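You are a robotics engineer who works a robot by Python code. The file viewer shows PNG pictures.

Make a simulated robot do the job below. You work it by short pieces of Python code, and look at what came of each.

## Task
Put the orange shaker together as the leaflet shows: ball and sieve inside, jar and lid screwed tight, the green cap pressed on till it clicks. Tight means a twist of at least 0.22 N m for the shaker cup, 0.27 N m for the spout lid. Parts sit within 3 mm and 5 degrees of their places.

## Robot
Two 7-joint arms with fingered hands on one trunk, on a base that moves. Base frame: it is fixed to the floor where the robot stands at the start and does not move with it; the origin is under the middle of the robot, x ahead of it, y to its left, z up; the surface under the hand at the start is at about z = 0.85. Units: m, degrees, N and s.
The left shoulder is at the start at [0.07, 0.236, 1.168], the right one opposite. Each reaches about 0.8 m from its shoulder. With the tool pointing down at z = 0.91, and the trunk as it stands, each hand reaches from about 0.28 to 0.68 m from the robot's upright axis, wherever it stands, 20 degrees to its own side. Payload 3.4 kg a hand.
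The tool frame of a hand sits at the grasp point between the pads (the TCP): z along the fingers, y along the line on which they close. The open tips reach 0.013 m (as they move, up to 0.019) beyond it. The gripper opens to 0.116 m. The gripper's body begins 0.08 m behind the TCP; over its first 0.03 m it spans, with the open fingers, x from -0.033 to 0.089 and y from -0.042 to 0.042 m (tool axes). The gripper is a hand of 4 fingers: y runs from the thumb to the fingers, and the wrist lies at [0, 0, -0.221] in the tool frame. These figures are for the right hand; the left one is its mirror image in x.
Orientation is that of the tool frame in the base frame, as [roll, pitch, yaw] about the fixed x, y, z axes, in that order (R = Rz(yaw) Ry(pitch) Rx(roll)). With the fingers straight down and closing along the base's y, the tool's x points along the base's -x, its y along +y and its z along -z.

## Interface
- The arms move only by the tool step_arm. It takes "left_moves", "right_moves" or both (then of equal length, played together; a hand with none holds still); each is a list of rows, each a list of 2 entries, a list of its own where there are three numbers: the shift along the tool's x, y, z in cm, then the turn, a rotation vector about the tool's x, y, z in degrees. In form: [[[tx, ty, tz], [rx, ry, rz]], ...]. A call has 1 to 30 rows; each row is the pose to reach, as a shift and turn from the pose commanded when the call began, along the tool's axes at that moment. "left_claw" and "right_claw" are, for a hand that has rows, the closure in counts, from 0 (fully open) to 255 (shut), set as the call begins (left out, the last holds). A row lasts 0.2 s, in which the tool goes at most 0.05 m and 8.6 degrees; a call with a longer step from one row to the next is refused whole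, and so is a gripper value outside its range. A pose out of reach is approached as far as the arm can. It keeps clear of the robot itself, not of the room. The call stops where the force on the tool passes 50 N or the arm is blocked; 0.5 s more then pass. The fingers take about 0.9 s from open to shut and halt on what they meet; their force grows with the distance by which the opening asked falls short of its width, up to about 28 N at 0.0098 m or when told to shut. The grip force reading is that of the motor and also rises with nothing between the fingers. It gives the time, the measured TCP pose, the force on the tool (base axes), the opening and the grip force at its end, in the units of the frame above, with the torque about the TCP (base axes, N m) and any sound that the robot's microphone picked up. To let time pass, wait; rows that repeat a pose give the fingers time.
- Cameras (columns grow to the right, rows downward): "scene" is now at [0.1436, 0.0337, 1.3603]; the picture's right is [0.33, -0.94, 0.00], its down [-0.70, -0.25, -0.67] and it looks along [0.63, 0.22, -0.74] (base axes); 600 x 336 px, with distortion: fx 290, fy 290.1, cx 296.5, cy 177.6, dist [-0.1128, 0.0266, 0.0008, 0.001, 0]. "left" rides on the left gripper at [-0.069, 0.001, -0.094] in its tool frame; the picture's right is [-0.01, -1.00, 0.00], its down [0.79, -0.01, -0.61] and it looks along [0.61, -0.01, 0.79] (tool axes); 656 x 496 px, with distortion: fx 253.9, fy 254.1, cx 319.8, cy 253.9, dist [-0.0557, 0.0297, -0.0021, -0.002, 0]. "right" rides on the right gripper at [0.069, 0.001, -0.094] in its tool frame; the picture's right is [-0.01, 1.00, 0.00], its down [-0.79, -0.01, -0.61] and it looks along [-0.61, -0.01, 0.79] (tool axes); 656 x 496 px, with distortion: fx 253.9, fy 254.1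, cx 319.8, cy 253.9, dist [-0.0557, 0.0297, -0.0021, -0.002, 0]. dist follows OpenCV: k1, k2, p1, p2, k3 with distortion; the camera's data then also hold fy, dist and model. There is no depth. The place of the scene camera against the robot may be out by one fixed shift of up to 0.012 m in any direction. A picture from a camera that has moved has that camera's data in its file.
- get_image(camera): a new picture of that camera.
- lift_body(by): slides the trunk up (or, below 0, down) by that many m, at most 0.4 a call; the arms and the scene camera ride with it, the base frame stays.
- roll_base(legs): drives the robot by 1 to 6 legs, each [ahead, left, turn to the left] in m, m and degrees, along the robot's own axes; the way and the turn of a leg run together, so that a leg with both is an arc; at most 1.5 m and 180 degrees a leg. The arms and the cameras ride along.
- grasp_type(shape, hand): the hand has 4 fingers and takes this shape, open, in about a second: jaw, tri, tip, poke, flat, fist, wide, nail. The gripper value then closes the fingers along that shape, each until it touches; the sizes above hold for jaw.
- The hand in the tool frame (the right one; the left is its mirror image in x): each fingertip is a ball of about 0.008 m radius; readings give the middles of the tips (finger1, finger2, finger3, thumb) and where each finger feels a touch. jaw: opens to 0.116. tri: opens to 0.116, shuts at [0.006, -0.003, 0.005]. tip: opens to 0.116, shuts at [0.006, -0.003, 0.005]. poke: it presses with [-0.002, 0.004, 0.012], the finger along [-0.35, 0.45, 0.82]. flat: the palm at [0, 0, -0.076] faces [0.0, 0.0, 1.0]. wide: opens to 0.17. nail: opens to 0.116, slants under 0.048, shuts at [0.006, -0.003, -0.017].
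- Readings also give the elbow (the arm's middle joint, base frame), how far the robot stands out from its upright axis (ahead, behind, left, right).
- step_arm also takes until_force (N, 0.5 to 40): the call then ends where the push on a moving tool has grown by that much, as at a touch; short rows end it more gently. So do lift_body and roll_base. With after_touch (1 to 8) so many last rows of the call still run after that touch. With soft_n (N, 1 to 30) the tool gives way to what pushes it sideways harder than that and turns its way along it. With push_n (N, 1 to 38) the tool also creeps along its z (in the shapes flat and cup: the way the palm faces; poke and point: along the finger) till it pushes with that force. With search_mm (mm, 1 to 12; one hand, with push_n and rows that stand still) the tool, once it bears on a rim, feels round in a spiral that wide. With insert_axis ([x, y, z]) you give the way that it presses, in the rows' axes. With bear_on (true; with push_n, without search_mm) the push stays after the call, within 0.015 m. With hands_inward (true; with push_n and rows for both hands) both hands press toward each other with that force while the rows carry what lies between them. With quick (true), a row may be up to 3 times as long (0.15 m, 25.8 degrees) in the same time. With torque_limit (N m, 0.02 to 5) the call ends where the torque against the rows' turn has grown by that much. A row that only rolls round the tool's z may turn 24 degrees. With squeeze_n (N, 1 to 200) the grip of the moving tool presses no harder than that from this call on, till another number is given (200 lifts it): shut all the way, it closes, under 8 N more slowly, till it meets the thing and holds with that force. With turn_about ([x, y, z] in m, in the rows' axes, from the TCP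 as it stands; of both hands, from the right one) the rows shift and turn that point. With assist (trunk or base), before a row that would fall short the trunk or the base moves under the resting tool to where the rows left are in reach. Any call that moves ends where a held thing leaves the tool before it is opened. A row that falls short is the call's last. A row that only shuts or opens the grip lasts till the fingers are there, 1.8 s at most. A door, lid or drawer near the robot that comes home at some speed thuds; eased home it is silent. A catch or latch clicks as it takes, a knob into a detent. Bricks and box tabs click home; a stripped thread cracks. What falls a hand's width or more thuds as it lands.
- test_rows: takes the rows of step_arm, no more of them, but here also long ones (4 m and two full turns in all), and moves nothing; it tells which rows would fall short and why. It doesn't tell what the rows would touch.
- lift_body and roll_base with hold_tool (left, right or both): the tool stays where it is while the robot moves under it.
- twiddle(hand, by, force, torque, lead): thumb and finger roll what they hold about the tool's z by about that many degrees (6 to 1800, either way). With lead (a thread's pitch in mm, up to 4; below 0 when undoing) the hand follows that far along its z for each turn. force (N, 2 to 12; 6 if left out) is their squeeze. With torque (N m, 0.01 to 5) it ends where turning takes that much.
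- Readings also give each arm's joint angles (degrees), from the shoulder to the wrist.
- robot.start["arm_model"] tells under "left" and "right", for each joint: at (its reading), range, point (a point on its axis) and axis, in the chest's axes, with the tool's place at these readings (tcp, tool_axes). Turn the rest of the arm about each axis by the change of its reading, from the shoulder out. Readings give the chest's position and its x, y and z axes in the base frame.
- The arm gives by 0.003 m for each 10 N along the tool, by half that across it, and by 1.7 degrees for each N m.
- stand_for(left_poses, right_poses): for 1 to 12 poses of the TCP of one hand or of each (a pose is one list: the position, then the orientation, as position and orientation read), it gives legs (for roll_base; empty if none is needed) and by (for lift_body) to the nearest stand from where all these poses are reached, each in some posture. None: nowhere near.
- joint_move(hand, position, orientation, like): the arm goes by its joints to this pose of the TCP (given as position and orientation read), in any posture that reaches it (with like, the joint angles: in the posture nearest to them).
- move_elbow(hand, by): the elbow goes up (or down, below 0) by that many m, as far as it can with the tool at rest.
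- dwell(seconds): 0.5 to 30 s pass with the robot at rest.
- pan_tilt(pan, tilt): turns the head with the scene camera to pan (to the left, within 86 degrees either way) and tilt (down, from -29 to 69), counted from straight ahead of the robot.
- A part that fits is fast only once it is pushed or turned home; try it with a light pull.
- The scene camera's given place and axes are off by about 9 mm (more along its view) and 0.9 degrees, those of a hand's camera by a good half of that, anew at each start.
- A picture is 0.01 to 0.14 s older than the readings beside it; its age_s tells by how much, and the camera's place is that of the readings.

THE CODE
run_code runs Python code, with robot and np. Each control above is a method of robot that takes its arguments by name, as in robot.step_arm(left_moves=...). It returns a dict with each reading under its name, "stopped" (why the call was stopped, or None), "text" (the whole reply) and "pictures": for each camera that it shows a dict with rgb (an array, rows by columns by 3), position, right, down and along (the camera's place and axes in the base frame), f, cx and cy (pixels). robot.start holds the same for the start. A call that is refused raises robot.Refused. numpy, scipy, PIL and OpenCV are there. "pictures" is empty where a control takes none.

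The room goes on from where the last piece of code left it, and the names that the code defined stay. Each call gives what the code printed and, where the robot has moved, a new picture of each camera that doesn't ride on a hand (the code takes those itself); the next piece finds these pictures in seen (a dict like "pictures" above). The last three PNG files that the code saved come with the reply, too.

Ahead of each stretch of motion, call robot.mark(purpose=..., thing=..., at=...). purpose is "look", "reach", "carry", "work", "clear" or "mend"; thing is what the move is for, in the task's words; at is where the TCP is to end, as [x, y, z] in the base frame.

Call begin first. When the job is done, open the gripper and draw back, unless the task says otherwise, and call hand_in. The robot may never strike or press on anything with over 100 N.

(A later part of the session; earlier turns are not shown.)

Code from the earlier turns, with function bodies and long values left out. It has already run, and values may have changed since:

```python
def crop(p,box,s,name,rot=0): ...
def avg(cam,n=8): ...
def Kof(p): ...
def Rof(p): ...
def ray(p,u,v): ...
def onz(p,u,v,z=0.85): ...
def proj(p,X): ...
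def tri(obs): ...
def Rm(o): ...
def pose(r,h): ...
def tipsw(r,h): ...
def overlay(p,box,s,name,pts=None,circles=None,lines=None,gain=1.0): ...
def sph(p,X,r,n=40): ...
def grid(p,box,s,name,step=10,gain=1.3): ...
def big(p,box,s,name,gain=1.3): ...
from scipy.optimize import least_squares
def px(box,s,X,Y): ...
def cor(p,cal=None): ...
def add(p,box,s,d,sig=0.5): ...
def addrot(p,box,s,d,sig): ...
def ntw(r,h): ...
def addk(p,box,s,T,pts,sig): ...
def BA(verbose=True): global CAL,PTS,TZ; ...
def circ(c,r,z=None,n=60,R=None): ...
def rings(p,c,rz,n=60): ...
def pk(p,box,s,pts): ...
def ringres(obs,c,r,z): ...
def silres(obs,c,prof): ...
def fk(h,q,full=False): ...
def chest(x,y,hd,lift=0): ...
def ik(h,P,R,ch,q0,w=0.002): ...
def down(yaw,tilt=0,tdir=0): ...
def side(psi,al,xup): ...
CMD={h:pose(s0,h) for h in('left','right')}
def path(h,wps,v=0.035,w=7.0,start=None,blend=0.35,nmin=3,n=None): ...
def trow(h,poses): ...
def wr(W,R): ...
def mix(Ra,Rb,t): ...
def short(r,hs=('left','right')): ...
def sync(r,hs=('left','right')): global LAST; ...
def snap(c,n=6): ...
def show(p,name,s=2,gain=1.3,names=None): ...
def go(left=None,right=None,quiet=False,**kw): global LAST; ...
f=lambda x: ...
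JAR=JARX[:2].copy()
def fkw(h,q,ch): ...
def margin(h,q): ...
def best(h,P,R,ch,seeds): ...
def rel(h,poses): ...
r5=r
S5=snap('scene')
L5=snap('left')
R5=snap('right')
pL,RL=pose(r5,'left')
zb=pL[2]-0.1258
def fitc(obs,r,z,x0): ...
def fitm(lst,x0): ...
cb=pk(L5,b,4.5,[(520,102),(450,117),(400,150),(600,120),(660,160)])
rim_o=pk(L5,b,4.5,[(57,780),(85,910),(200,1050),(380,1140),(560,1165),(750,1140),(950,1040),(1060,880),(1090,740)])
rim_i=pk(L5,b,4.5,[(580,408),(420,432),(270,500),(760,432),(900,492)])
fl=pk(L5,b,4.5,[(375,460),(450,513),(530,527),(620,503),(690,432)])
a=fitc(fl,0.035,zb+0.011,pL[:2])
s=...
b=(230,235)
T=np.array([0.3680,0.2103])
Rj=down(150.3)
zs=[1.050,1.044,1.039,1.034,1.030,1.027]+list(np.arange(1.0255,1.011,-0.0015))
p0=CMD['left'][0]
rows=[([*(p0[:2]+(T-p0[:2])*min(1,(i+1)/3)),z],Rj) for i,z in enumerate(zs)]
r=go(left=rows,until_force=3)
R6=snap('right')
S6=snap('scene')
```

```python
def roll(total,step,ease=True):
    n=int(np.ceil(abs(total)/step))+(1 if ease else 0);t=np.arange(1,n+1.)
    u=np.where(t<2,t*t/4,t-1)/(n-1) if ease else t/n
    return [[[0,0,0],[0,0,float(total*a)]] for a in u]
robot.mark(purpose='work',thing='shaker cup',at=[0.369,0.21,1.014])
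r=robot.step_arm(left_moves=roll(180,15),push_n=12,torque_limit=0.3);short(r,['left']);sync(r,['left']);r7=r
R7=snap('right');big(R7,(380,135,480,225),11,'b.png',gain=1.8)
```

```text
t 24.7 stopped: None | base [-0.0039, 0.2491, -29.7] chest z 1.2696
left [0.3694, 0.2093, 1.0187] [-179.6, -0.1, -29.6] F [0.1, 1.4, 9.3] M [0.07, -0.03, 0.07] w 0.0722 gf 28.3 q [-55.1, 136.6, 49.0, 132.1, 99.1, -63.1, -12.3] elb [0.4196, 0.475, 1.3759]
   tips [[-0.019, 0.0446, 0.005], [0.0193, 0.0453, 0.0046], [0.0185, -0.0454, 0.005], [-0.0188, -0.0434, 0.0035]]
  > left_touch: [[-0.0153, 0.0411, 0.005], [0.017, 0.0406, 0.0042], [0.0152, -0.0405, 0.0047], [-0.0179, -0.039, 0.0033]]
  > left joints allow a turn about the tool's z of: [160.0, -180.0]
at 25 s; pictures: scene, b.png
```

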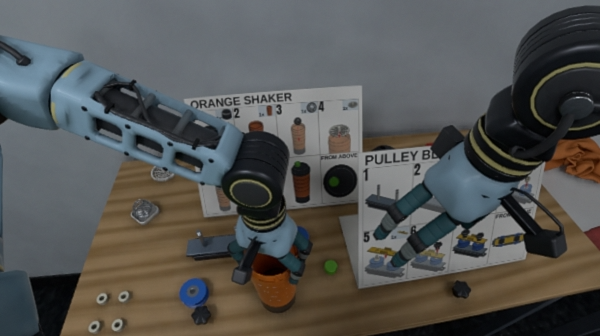

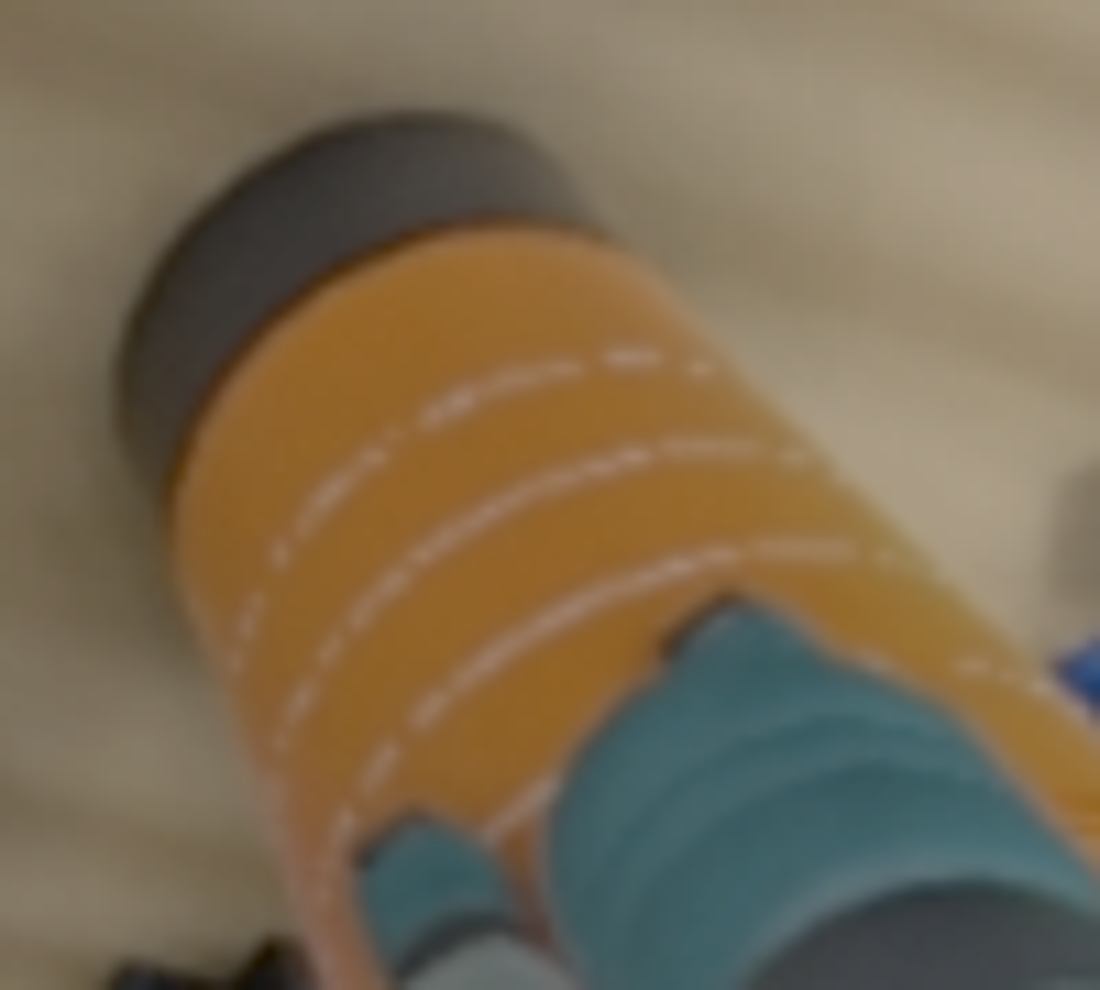

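```python
r=robot.step_arm(left_moves=roll(150,9),push_n=24,torque_limit=0.33);short(r,['left']);sync(r,['left']);r8=r
R8=snap('right');big(R8,(380,135,480,225),11,'b.png',gain=1.8);L8=snap('left');big(L8,(0,0,656,496),2,'a.png')
```

```text
t 28.9 stopped: None | base [-0.0039, 0.2491, -29.7] chest z 1.269
left [0.3705, 0.2079, 1.0173] [-179.6, 0.4, -179.5] F [2.2, -1.9, 22.3] M [-0.12, 0.03, 0.06] w 0.0719 gf 27.2 q [-57.4, 135.1, 50.7, 132.3, 97.1, -64.0, -161.6] elb [0.4222, 0.4816, 1.366]
   tips [[-0.019, 0.0446, 0.005], [0.0193, 0.0453, 0.0046], [0.0185, -0.0454, 0.005], [-0.0188, -0.0434, 0.0035]]
  > left_touch: [[-0.0159, 0.0414, 0.0038], [0.0174, 0.0408, 0.0036], [0.016, -0.0409, 0.0046], [-0.0187, -0.0387, 0.0042]]
  > left joints allow a turn about the tool's z of: [10.0, -330.0]
at 29 s; pictures: scene, b.png, a.png
```

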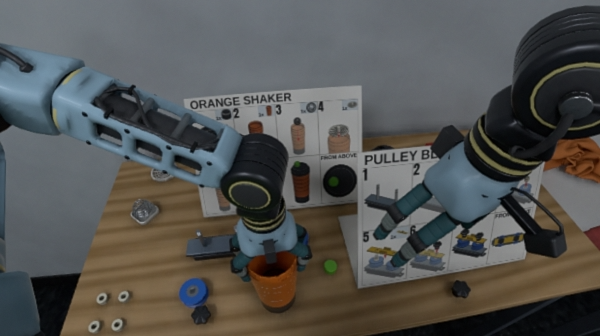

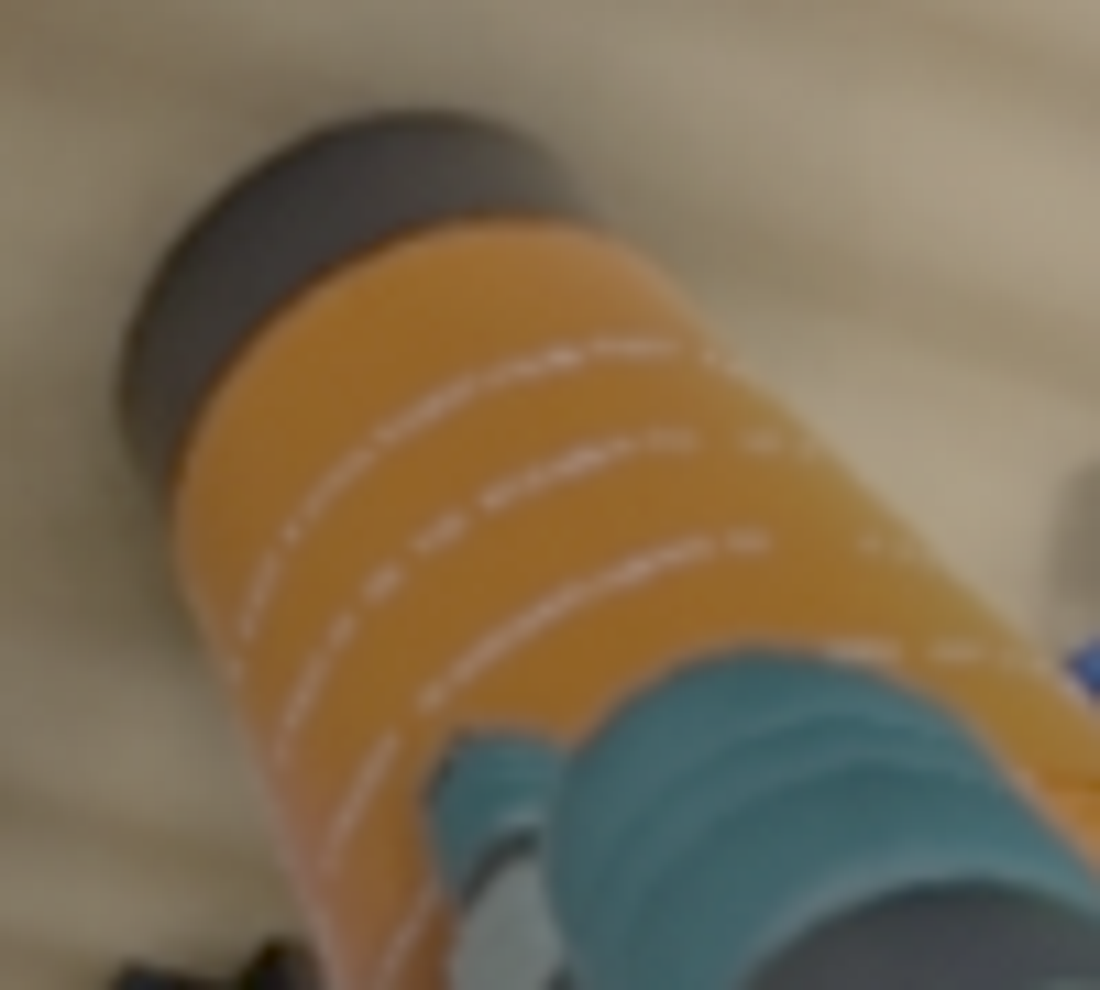

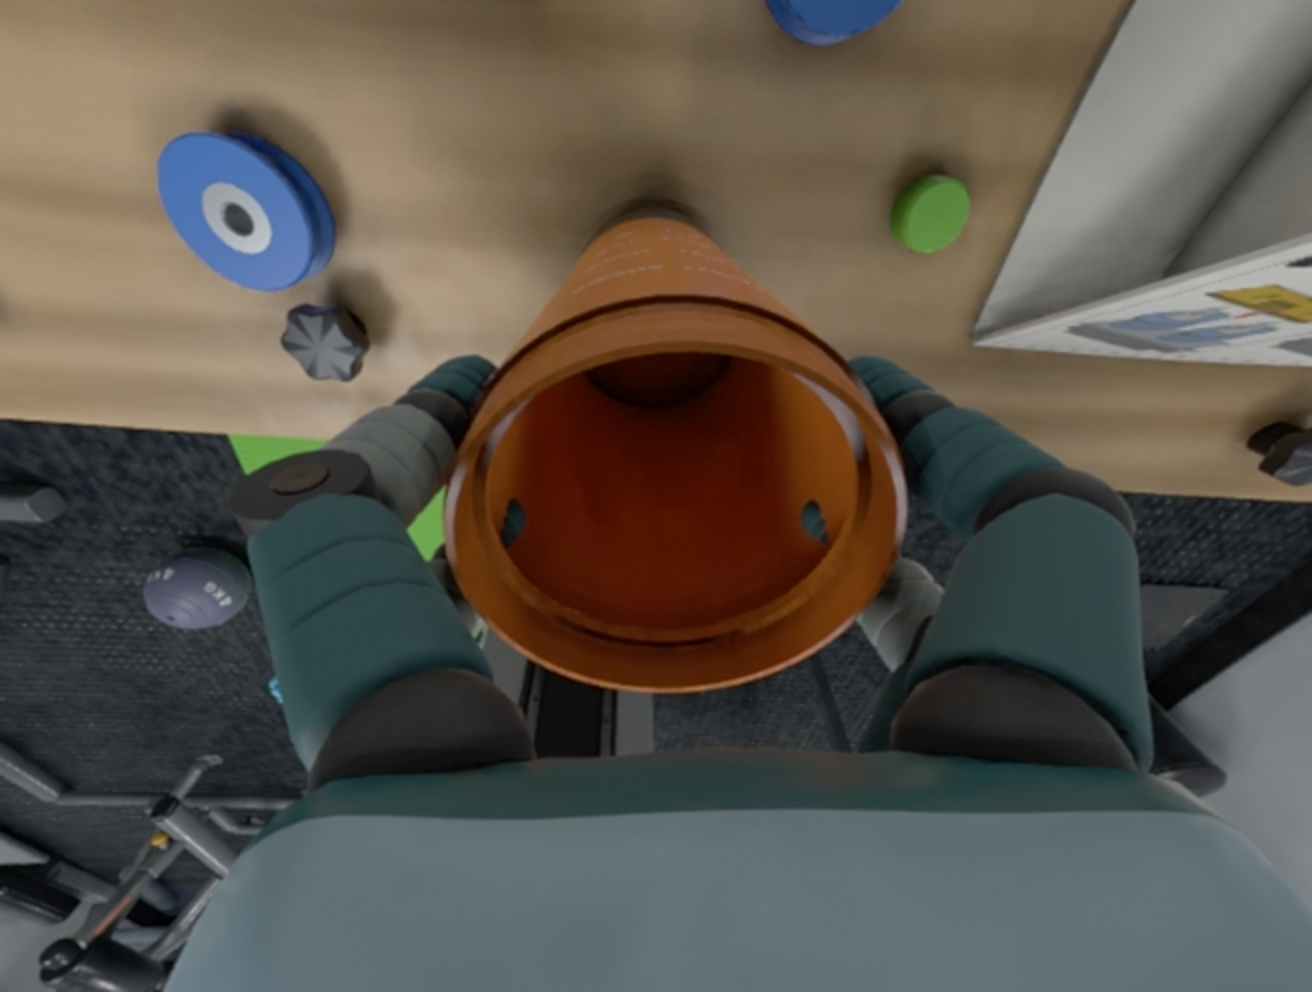

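```python
robot.mark(purpose='work',thing='shaker cup',at=[0.369,0.209,1.016])
r=robot.dwell(seconds=0.5);short(r,['left']);sync(r,['left'])
```

```text
t 29.4 stopped: None | base [-0.0039, 0.2491, -29.7] chest z 1.269
left [0.3704, 0.208, 1.0173] [-179.6, 0.4, -179.5] F [1.8, -2.0, 22.1] M [-0.05, 0.09, 0.01] w 0.0719 gf 28.2 q [-57.4, 135.0, 50.7, 132.3, 97.1, -64.0, -161.7] elb [0.4222, 0.4816, 1.366]
   tips [[-0.019, 0.0446, 0.005], [0.0193, 0.0453, 0.0046], [0.0185, -0.0454, 0.005], [-0.0188, -0.0434, 0.0035]]
  > left_mean force: [1.9, -0.88, 23.04]
  > left_touch: [[-0.0158, 0.0411, 0.0034], [0.0174, 0.0413, 0.0037], [0.0155, -0.041, 0.0042], [-0.0183, -0.0386, 0.0041]]
  > right_mean force: [0.13, -0.19, -0.05]
at 29 s; pictures: scene
```

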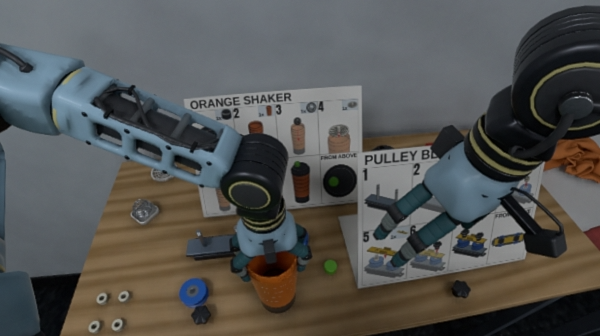

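```python
rows=[[[0,0,-0.5],[0,0,0]],[[0,0,-0.7],[0,0,0]]]+[[[0,0,-0.7],b] for a,b in roll(-325,23)]
r=robot.step_arm(left_moves=rows,left_claw=30);short(r,['left']);sync(r,['left']);r9=r
L9=snap('left');R9=snap('right');big(L9,(210,85,465,355),4.5,'a.png',gain=1.5);big(R9,(380,135,480,225),11,'b.png',gain=1.8)
```

```text
t 33.5 stopped: None | base [-0.0039, 0.2491, -29.7] chest z 1.2685
left [0.3698, 0.2099, 1.0151] [-179.9, -0.3, 145.6] F [-0.7, -0.7, 1.2] M [0.03, 0.0, 0.0] w 0.1019 gf 0.0 q [-49.1, 140.8, 42.4, 132.4, 102.9, -56.8, 161.4] elb [0.4094, 0.4661, 1.3991]
   tips [[-0.0195, 0.0592, 0.0054], [0.019, 0.0599, 0.0053], [0.0187, -0.0588, 0.0049], [-0.0185, -0.06, 0.0041]]
  > left joints allow a turn about the tool's z of: [330.0, -10.0]
at 34 s; pictures: scene, a.png, b.png
```

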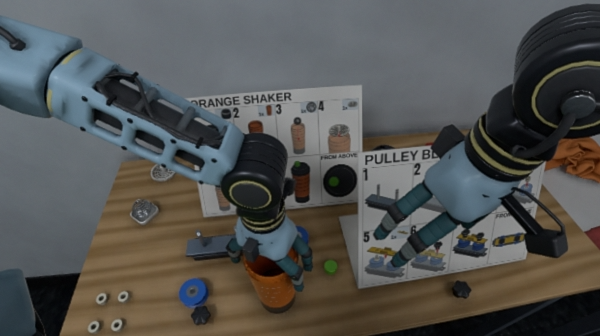

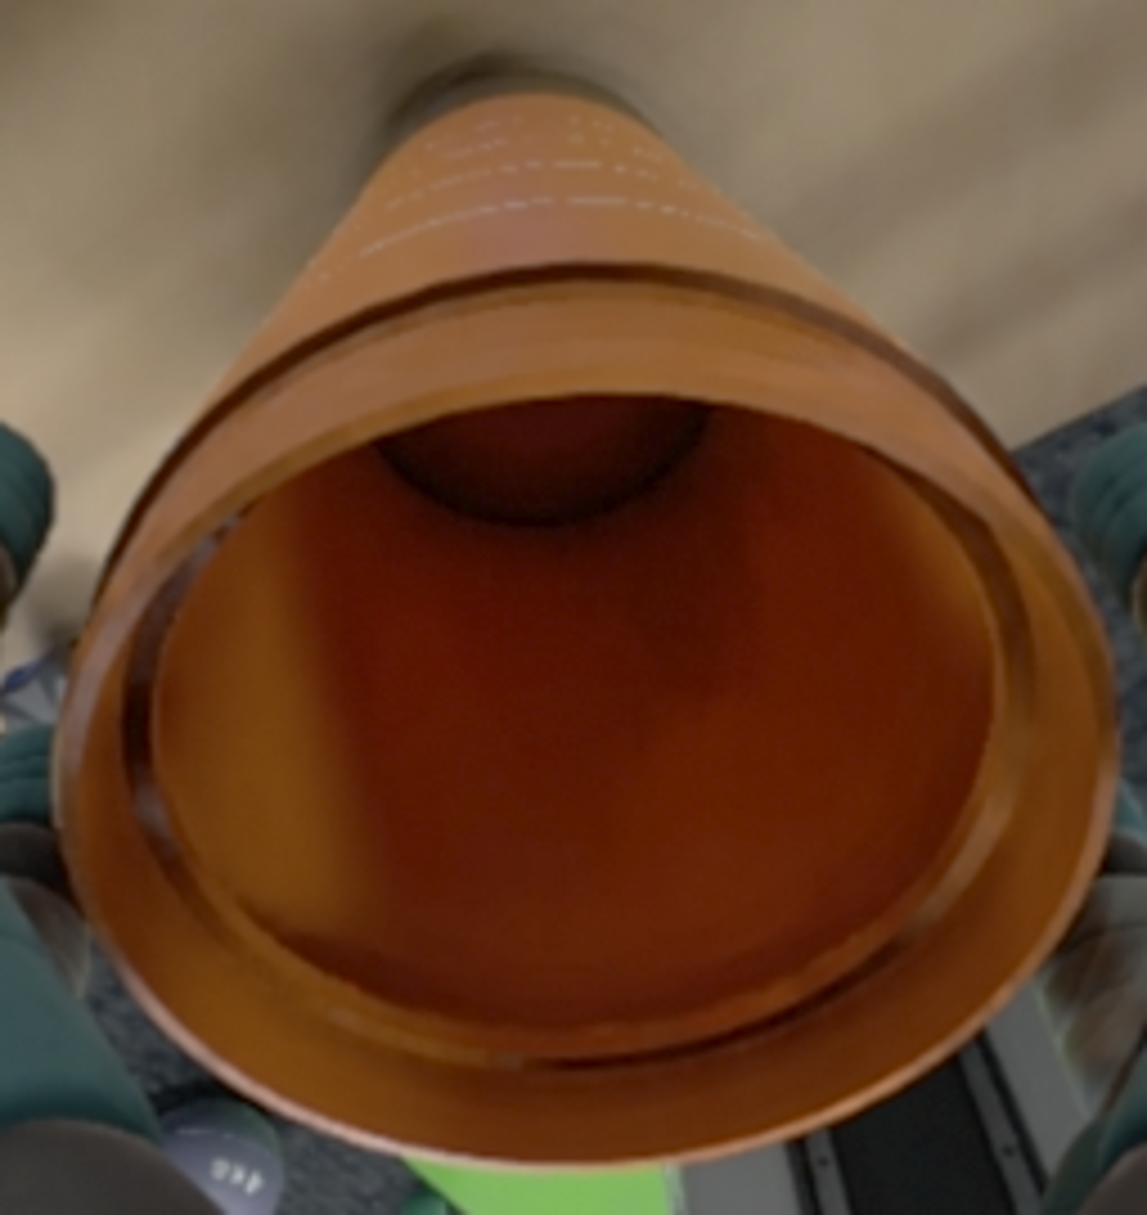

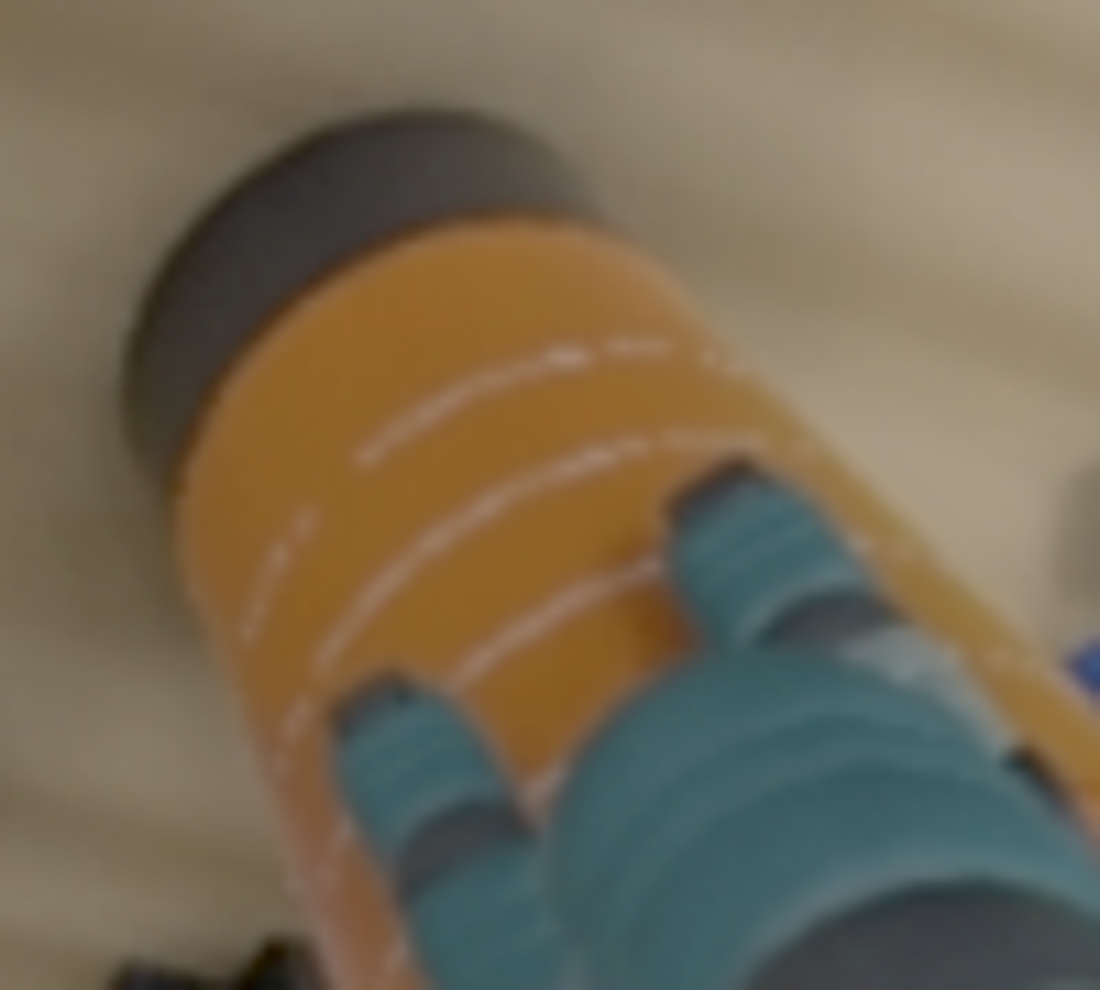

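```python
r=robot.step_arm(left_moves=[[[0,0,0],[0,0,0]]]*3,left_claw=255,push_n=26);short(r,['left'])
r=robot.step_arm(left_moves=roll(260,9),push_n=26,torque_limit=0.36);short(r,['left']);sync(r,['left']);r10=r
R10=snap('right');big(R10,(380,135,480,225),11,'b.png',gain=1.8)
```

```text
t 36.1 stopped: None | base [-0.0039, 0.2491, -29.7] chest z 1.2694
left [0.3679, 0.2098, 1.0064] [179.7, 0.0, 145.6] F [1.2, 1.0, 24.9] M [0.13, -0.03, 0.03] w 0.0704 gf 28.3 q [-50.3, 141.9, 41.8, 131.7, 101.6, -55.7, 162.1] elb [0.4126, 0.4592, 1.3957]
   tips [[-0.019, 0.045, 0.0055], [0.0188, 0.0454, 0.0054], [0.0191, -0.0428, 0.0037], [-0.02, -0.0434, 0.0038]]
  > left_mean force: [1.45, 1.43, 25.04]
  > left_touch: [[-0.0172, 0.0408, 0.0046], [0.0156, 0.041, 0.0046], [0.0169, -0.0394, 0.0037], [-0.0165, -0.0393, 0.0036]]
  > right_mean force: [0.1, 0.06, -0.16]
  > left joints allow a turn about the tool's z of: [330.0, -10.0]
t 42.7 stopped: None | base [-0.0039, 0.2491, -29.7] chest z 1.2694
left [0.3696, 0.2081, 1.006] [179.8, 0.0, -114.0] F [0.6, -0.1, 27.2] M [0.04, 0.09, 0.32] w 0.0703 gf 27.8 q [-56.6, 137.3, 47.4, 131.5, 97.5, -60.8, -96.6] elb [0.4213, 0.4728, 1.3687]
   tips [[-0.019, 0.045, 0.0055], [0.0188, 0.0454, 0.0054], [0.0191, -0.0428, 0.0037], [-0.02, -0.0434, 0.0038]]
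  > left_touch: [[-0.0172, 0.0411, 0.0036], [0.016, 0.0413, 0.004], [0.0167, -0.0389, 0.0038], [-0.0174, -0.0384, 0.0037]]
  > left joints allow a turn about the tool's z of: [70.0, -270.0]
at 43 s; pictures: scene, b.png
```

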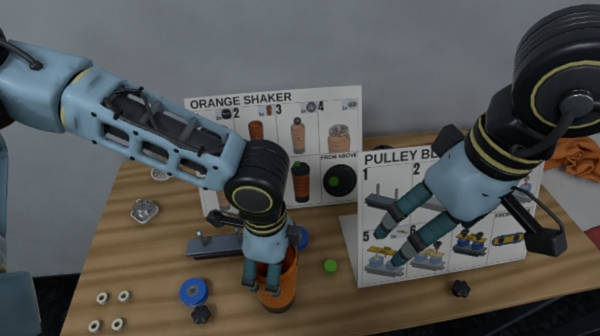

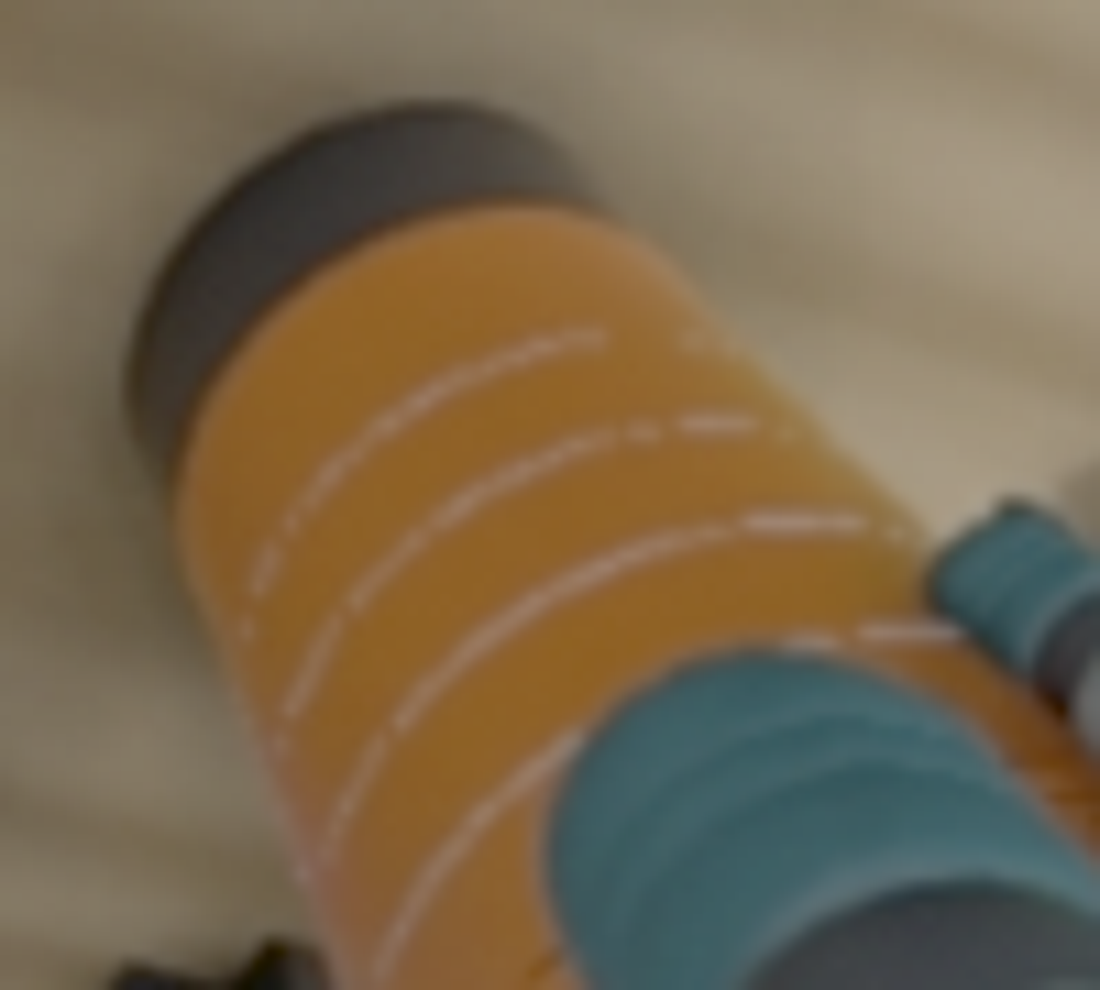

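```python
r=robot.step_arm(left_moves=[[[0,0,0],[0,0,0]]]*2+roll(30,5),push_n=36,torque_limit=0.16);short(r,['left']);sync(r,['left']);r11=r
R11=snap('right');big(R11,(380,135,480,225),11,'b.png',gain=1.8)
```

```text
t 45.1 stopped: None | base [-0.0039, 0.2491, -29.7] chest z 1.2672
left [0.3679, 0.209, 1.0045] [-180.0, -0.2, -143.8] F [-0.2, -0.6, 35.3] M [0.15, 0.14, 0.41] w 0.0702 gf 27.4 q [-57.0, 137.2, 47.6, 131.3, 97.2, -60.9, -126.3] elb [0.4206, 0.4699, 1.3688]
   tips [[-0.0189, 0.046, 0.0048], [0.0187, 0.0449, 0.0043], [0.0191, -0.0428, 0.0037], [-0.02, -0.0434, 0.0038]]
  > left_touch: [[-0.0165, 0.0417, 0.0033], [0.0158, 0.0408, 0.004], [0.0174, -0.0387, 0.0034], [-0.0168, -0.0388, 0.0045]]
  > left joints allow a turn about the tool's z of: [40.0, -300.0]
at 45 s; pictures: scene, b.png
```

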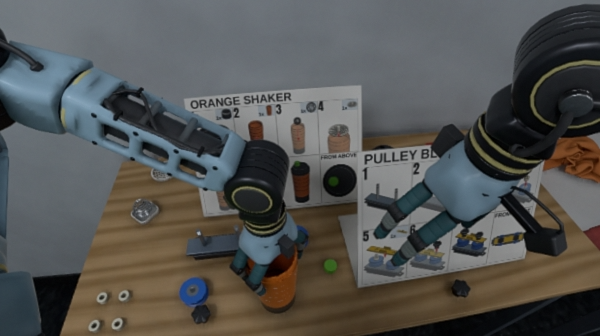

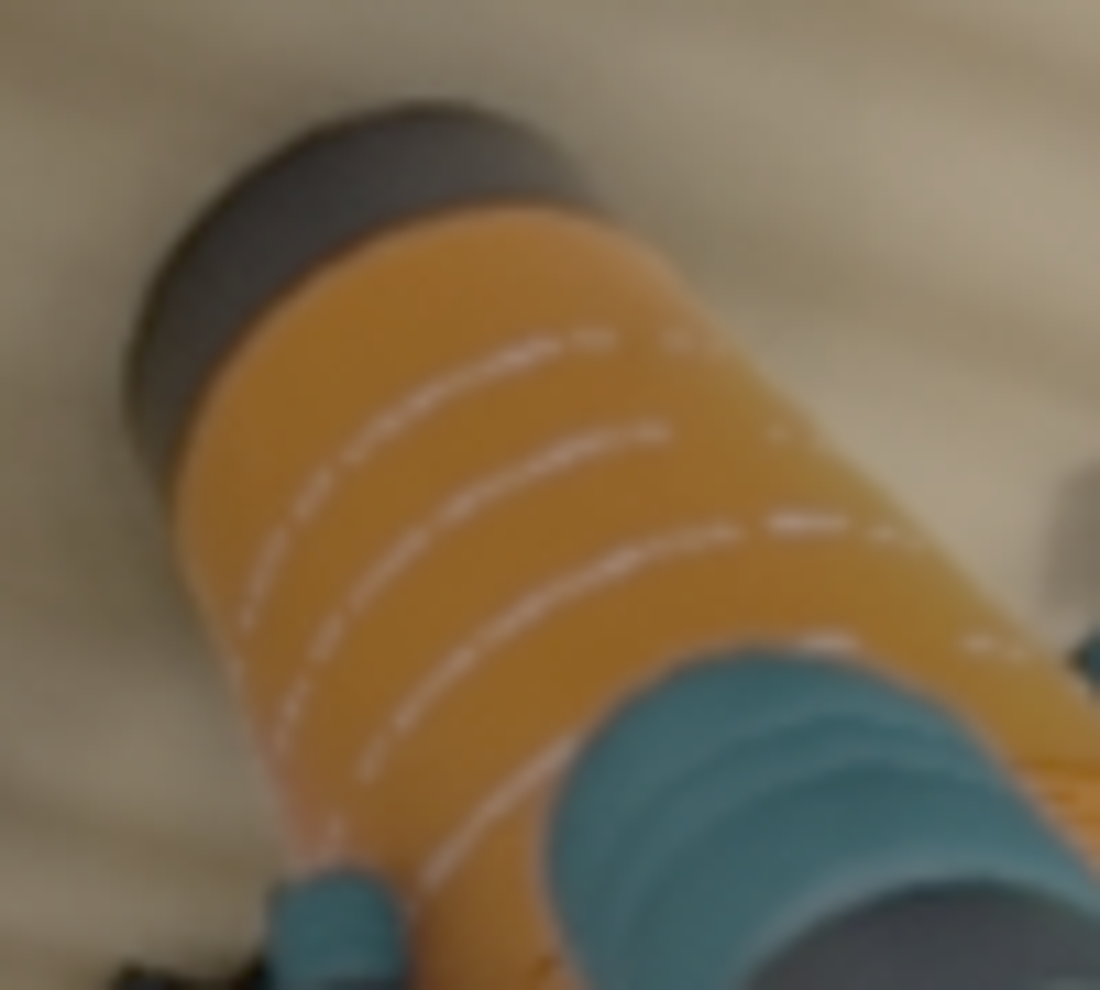

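```python
ch=(np.array(r11['chest position']),np.array(r11['chest axes']).T);qc=np.array(r11['left_joint angles'])
print(fkw('left',qc,ch)[0])
BL=np.array([0.645,0.529,0.878])
for up,yawu in[([0.369,0.209,1.10],216),([0.42,0.32,1.11],250)]:
  qu,e,_=ik('left',up,down(yawu),ch,qc);print('up',np.round(qu),e)
  for q0 in([70,60,-80,70,75,-75,130],[90,60,-100,70,95,-70,130],[50,60,-60,70,60,-80,130]):
    q,e,pts=ik('left',[*BL[:2],0.97],down(190),ch,np.array(q0,float),w=0.01);print(np.round(q),round(e,2),'elbow',pts[3])
    for t in np.linspace(0,1,8)[1:-1]:
        P,R,pts=fkw('left',qu+(q-qu)*t,ch);print('    ',round(t,2),P,'tilt',round(np.degrees(np.arccos(-R[2,2]))),'elbow',pts[3])
```

```text
[0.3652 0.2075 1.0046]
up [ -47.  132.   57.  130.  113.  -74. -134.] 4.095020261089213e-05
[ 68.  81. -79.  74.  90. -79. 122.] 0.0 elbow [0.3583 0.6156 1.248 ]
     0.14 [0.4773 0.2649 1.1248] tilt 7 elbow [0.3653 0.5529 1.4041]
     0.29 [0.5535 0.346  1.1421] tilt 11 elbow [0.3364 0.5966 1.392 ]
     0.43 [0.5964 0.4287 1.1342] tilt 12 elbow [0.3161 0.6293 1.3633]
     0.57 [0.6156 0.4909 1.0986] tilt 10 elbow [0.3086 0.6473 1.3256]
     0.71 [0.6237 0.5227 1.0477] tilt 8 elbow [0.315  0.6496 1.2881]
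     0.86 [0.6309 0.5299 0.9995] tilt 5 elbow [0.3333 0.6377 1.2601]
[  88.   81. -103.   74.   94.  -76.  122.] 0.0 elbow [0.3607 0.6141 1.2608]
     0.14 [0.4812 0.2741 1.1255] tilt 7 elbow [0.3599 0.5569 1.4077]
     0.29 [0.5548 0.3632 1.1414] tilt 11 elbow [0.3265 0.6041 1.3942]
     0.43 [0.5915 0.4467 1.1266] tilt 11 elbow [0.3047 0.6379 1.361 ]
     0.57 [0.6058 0.5003 1.0826] tilt 10 elbow [0.2995 0.6541 1.3193]
     0.71 [0.6128 0.5197 1.0282] tilt 9 elbow [0.311  0.6525 1.2822]
     0.86 [0.6233 0.521  0.9851] tilt 6 elbow [0.3342 0.637  1.2606]
[ 48.  80. -54.  74.  85. -83. 122.] 0.0 elbow [0.3558 0.6158 1.2328]
     0.14 [0.4737 0.256  1.1247] tilt 7 elbow [0.3704 0.5499 1.3995]
     0.29 [0.5517 0.3288 1.1427] tilt 12 elbow [0.346  0.5906 1.3871]
     0.43 [0.5999 0.4086 1.1395] tilt 13 elbow [0.3278 0.6218 1.3607]
     0.57 [0.6242 0.4757 1.1107] tilt 12 elbow [0.3191 0.6406 1.3255]
     0.71 [0.634  0.5174 1.0635] tilt 9 elbow [0.3216 0.6453 1.2881]
     0.86 [0.6384 0.5323 1.0118] tilt 5 elbow [0.3347 0.6364 1.2552]
up [ -13.  111.   22.  134.  111.  -81. -121.] 0.004152056608301538
[ 68.  81. -79.  74.  90. -79. 122.] 0.0 elbow [0.3583 0.6156 1.248 ]
     0.14 [0.4777 0.3488 1.1118] tilt 4 elbow [0.3232 0.629  1.3522]
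     0.29 [0.5248 0.3848 1.1027] tilt 7 elbow [0.3158 0.6415 1.3301]
     0.43 [0.561 0.421 1.082] tilt 9 elbow [0.3145 0.6476 1.3064]
     0.57 [0.588  0.453  1.0526] tilt 9 elbow [0.3192 0.6472 1.284 ]
     0.71 [0.6088 0.4796 1.0197] tilt 8 elbow [0.329  0.641  1.2654]
     0.86 [0.6266 0.5034 0.9899] tilt 5 elbow [0.3426 0.63   1.2529]
[  88.   81. -103.   74.   94.  -76.  122.] 0.0 elbow [0.3607 0.6141 1.2608]
     0.14 [0.4766 0.3523 1.11  ] tilt 4 elbow [0.3199 0.6314 1.352 ]
     0.29 [0.5211 0.389  1.0974] tilt 8 elbow [0.3111 0.6451 1.3282]
     0.43 [0.5543 0.4225 1.0724] tilt 10 elbow [0.3102 0.6509 1.3029]
     0.57 [0.5793 0.4493 1.0396] tilt 11 elbow [0.3167 0.6491 1.2804]
     0.71 [0.6001 0.4715 1.0061] tilt 10 elbow [0.3291 0.6409 1.2643]
     0.86 [0.6209 0.4955 0.9801] tilt 6 elbow [0.3448 0.6284 1.2574]
[ 48.  80. -54.  74.  85. -83. 122.] 0.0 elbow [0.3558 0.6158 1.2328]
     0.14 [0.4788 0.3448 1.1137] tilt 4 elbow [0.3265 0.6268 1.3513]
     0.29 [0.5283 0.3789 1.1077] tilt 7 elbow [0.3211 0.6382 1.3294]
     0.43 [0.5673 0.4161 1.0907] tilt 8 elbow [0.32   0.6441 1.3062]
     0.57 [0.5963 0.4514 1.0643] tilt 8 elbow [0.3234 0.6445 1.2833]
     0.71 [0.6172 0.4819 1.032 ] tilt 7 elbow [0.3309 0.6395 1.2624]
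     0.86 [0.6325 0.5071 0.9988] tilt 4 elbow [0.342  0.6298 1.2452]
at 45 s; pictures: none, as the robot has not moved
```

```python
robot.mark(purpose='clear',thing='shaker cup',at=[0.369,0.209,1.10])
r=robot.step_arm(left_moves=[[[0,0,-0.5],[0,0,-0.3]],[[0,0,-1.05],[0,0,-0.6]]]);short(r,['left']);sync(r,['left'])
p0,Rc=CMD['left']
r=go(left=[(p0+[0,0,0.001],Rc)]+path('left',[(p0+[0,0,0.095],Rc)],v=0.03),left_claw=30);sync(r,['left'])
assert r['stopped'] is None
robot.mark(purpose='reach',thing='ball',at=[0.645,0.529,0.878])
r=robot.joint_move(hand='left',position=[0.645,0.529,0.975],orientation=[180,0,-170],like=[68,81,-79,74,90,-79,122]);short(r,['left']);sync(r,['left']);r12=r
L12=snap('left');S12=snap('scene');R12=snap('right');show(L12,'a.png');big(R12,(330,120,560,330),5,'b.png',gain=1.6)
```

```text
t 46.0 stopped: None | base [-0.0039, 0.2491, -29.7] chest z 1.2672
left [0.3684, 0.2089, 1.0051] [180.0, 0.0, -144.1] F [-1.7, -0.7, 7.9] M [0.07, 0.12, 0.03] w 0.0703 gf 28.0 q [-56.5, 137.3, 47.7, 131.8, 97.3, -61.1, -126.1] elb [0.4251, 0.4769, 1.3701]
   tips [[-0.0189, 0.046, 0.0048], [0.0192, 0.0458, 0.0045], [0.0197, -0.0427, 0.0047], [-0.02, -0.0434, 0.0038]]
  > left_touch: [[-0.0172, 0.041, 0.004], [0.0154, 0.0405, 0.0034], [0.0164, -0.0394, 0.0046], [-0.0165, -0.0389, 0.0042]]
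  > left joints allow a turn about the tool's z of: [40.0, -300.0]
t 48.0 stopped: None | base [-0.0039, 0.2491, -29.7] chest z 1.2675
left [0.3705, 0.2089, 1.0965] [180.0, 0.0, -144.1] F [0.4, -0.3, -0.1] M [0.01, -0.01, 0.03] w 0.1035 gf 0.0 q [-44.9, 132.7, 55.4, 131.9, 113.1, -72.5, -132.5] elb [0.3984, 0.5035, 1.4008]
   tips [[-0.0196, 0.0601, 0.0051], [0.0191, 0.0582, 0.0049], [0.0195, -0.0587, 0.0053], [-0.0196, -0.0593, 0.005]]
  > left joints allow a turn about the tool's z of: [40.0, -310.0]
t 52.1 stopped: None | base [-0.0039, 0.2491, -29.7] chest z 1.2691
left [0.6443, 0.5303, 0.9742] [180.0, -0.2, -170.0] F [-0.1, -0.6, -0.1] M [-0.03, 0.03, -0.01] w 0.1035 gf 0.0 q [58.3, 82.3, -66.9, 76.9, 87.9, -81.0, 123.6] elb [0.3582, 0.6222, 1.2462]
   tips [[-0.0196, 0.0601, 0.0051], [0.0191, 0.0582, 0.0049], [0.0195, -0.0587, 0.0053], [-0.0196, -0.0593, 0.005]]
at 52 s; pictures: scene, a.png, b.png
```

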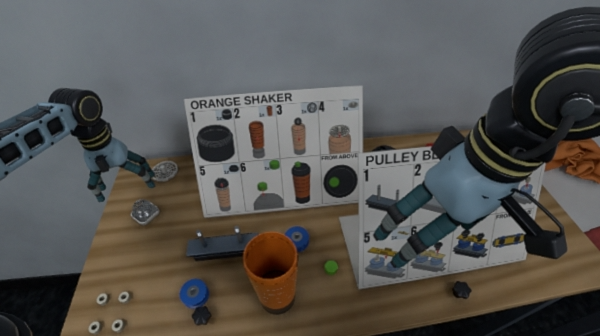

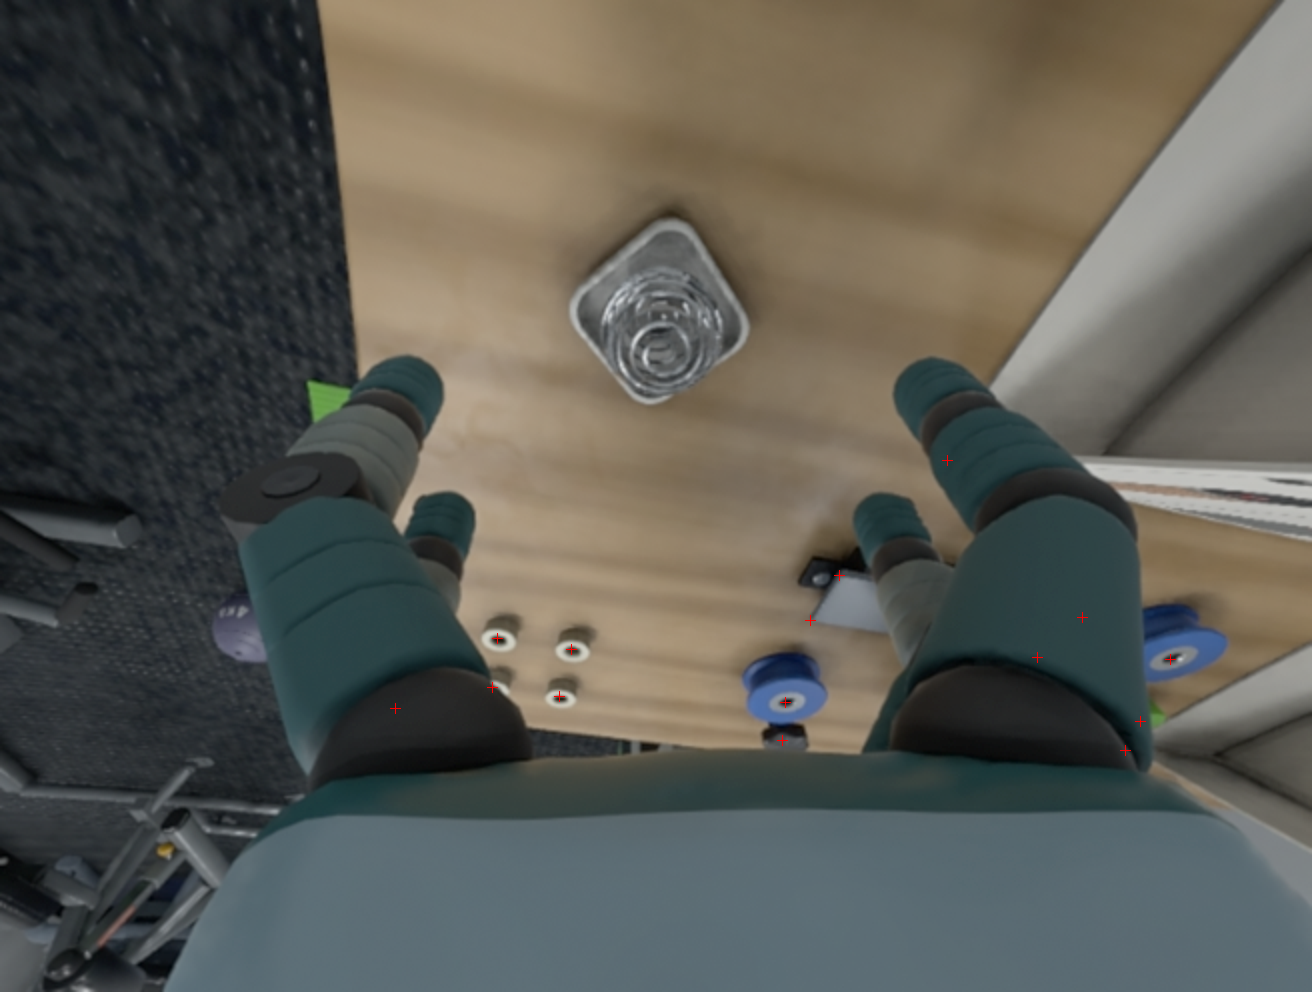

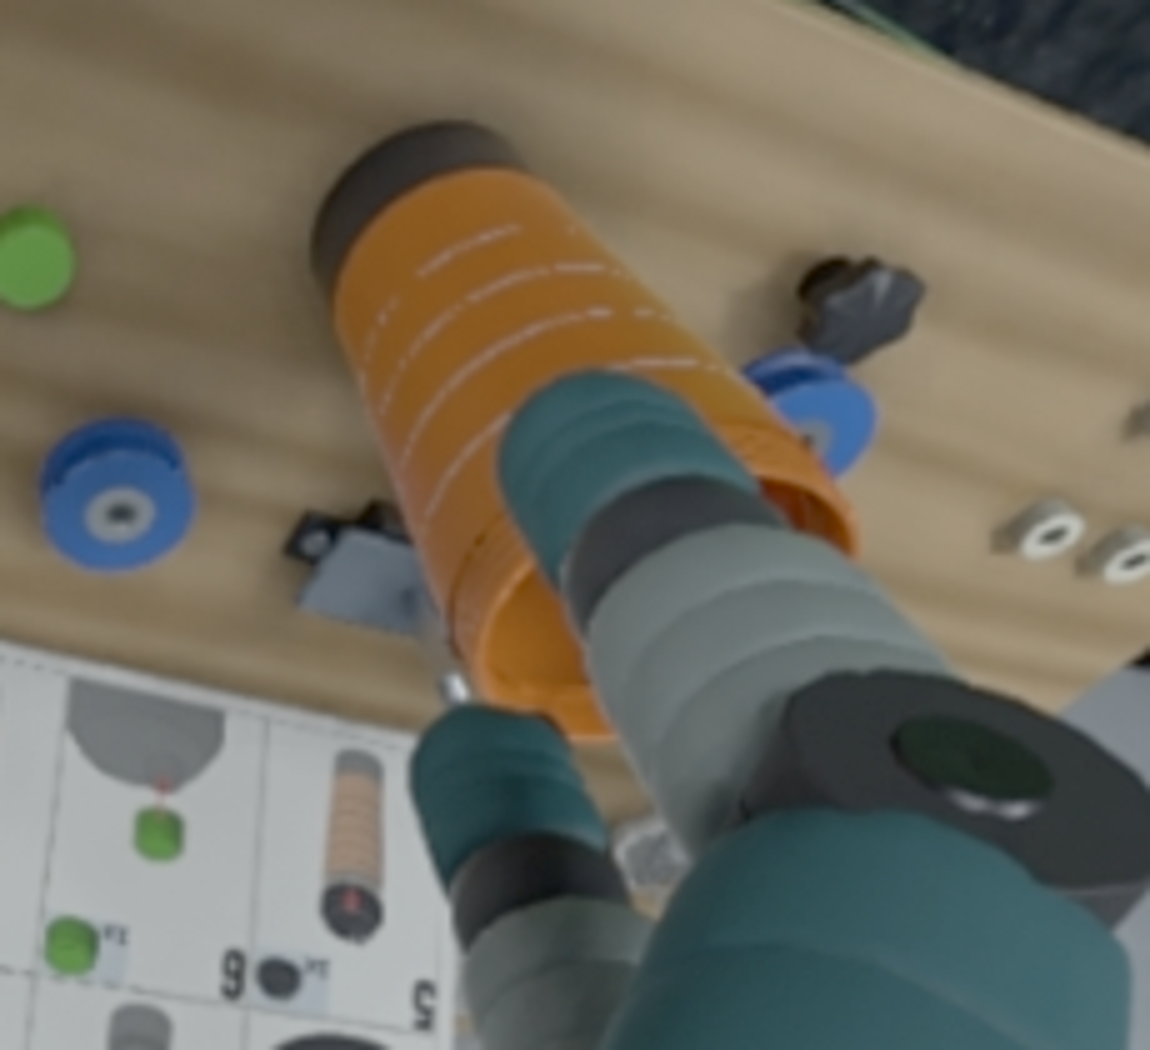

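```python
big(L12,(275,95,385,215),9,'a.png',gain=1.2);big(S12,(230,220,320,325),10,'b.png',gain=1.5)
```

```text
at 52 s; pictures: a.png, b.png
```

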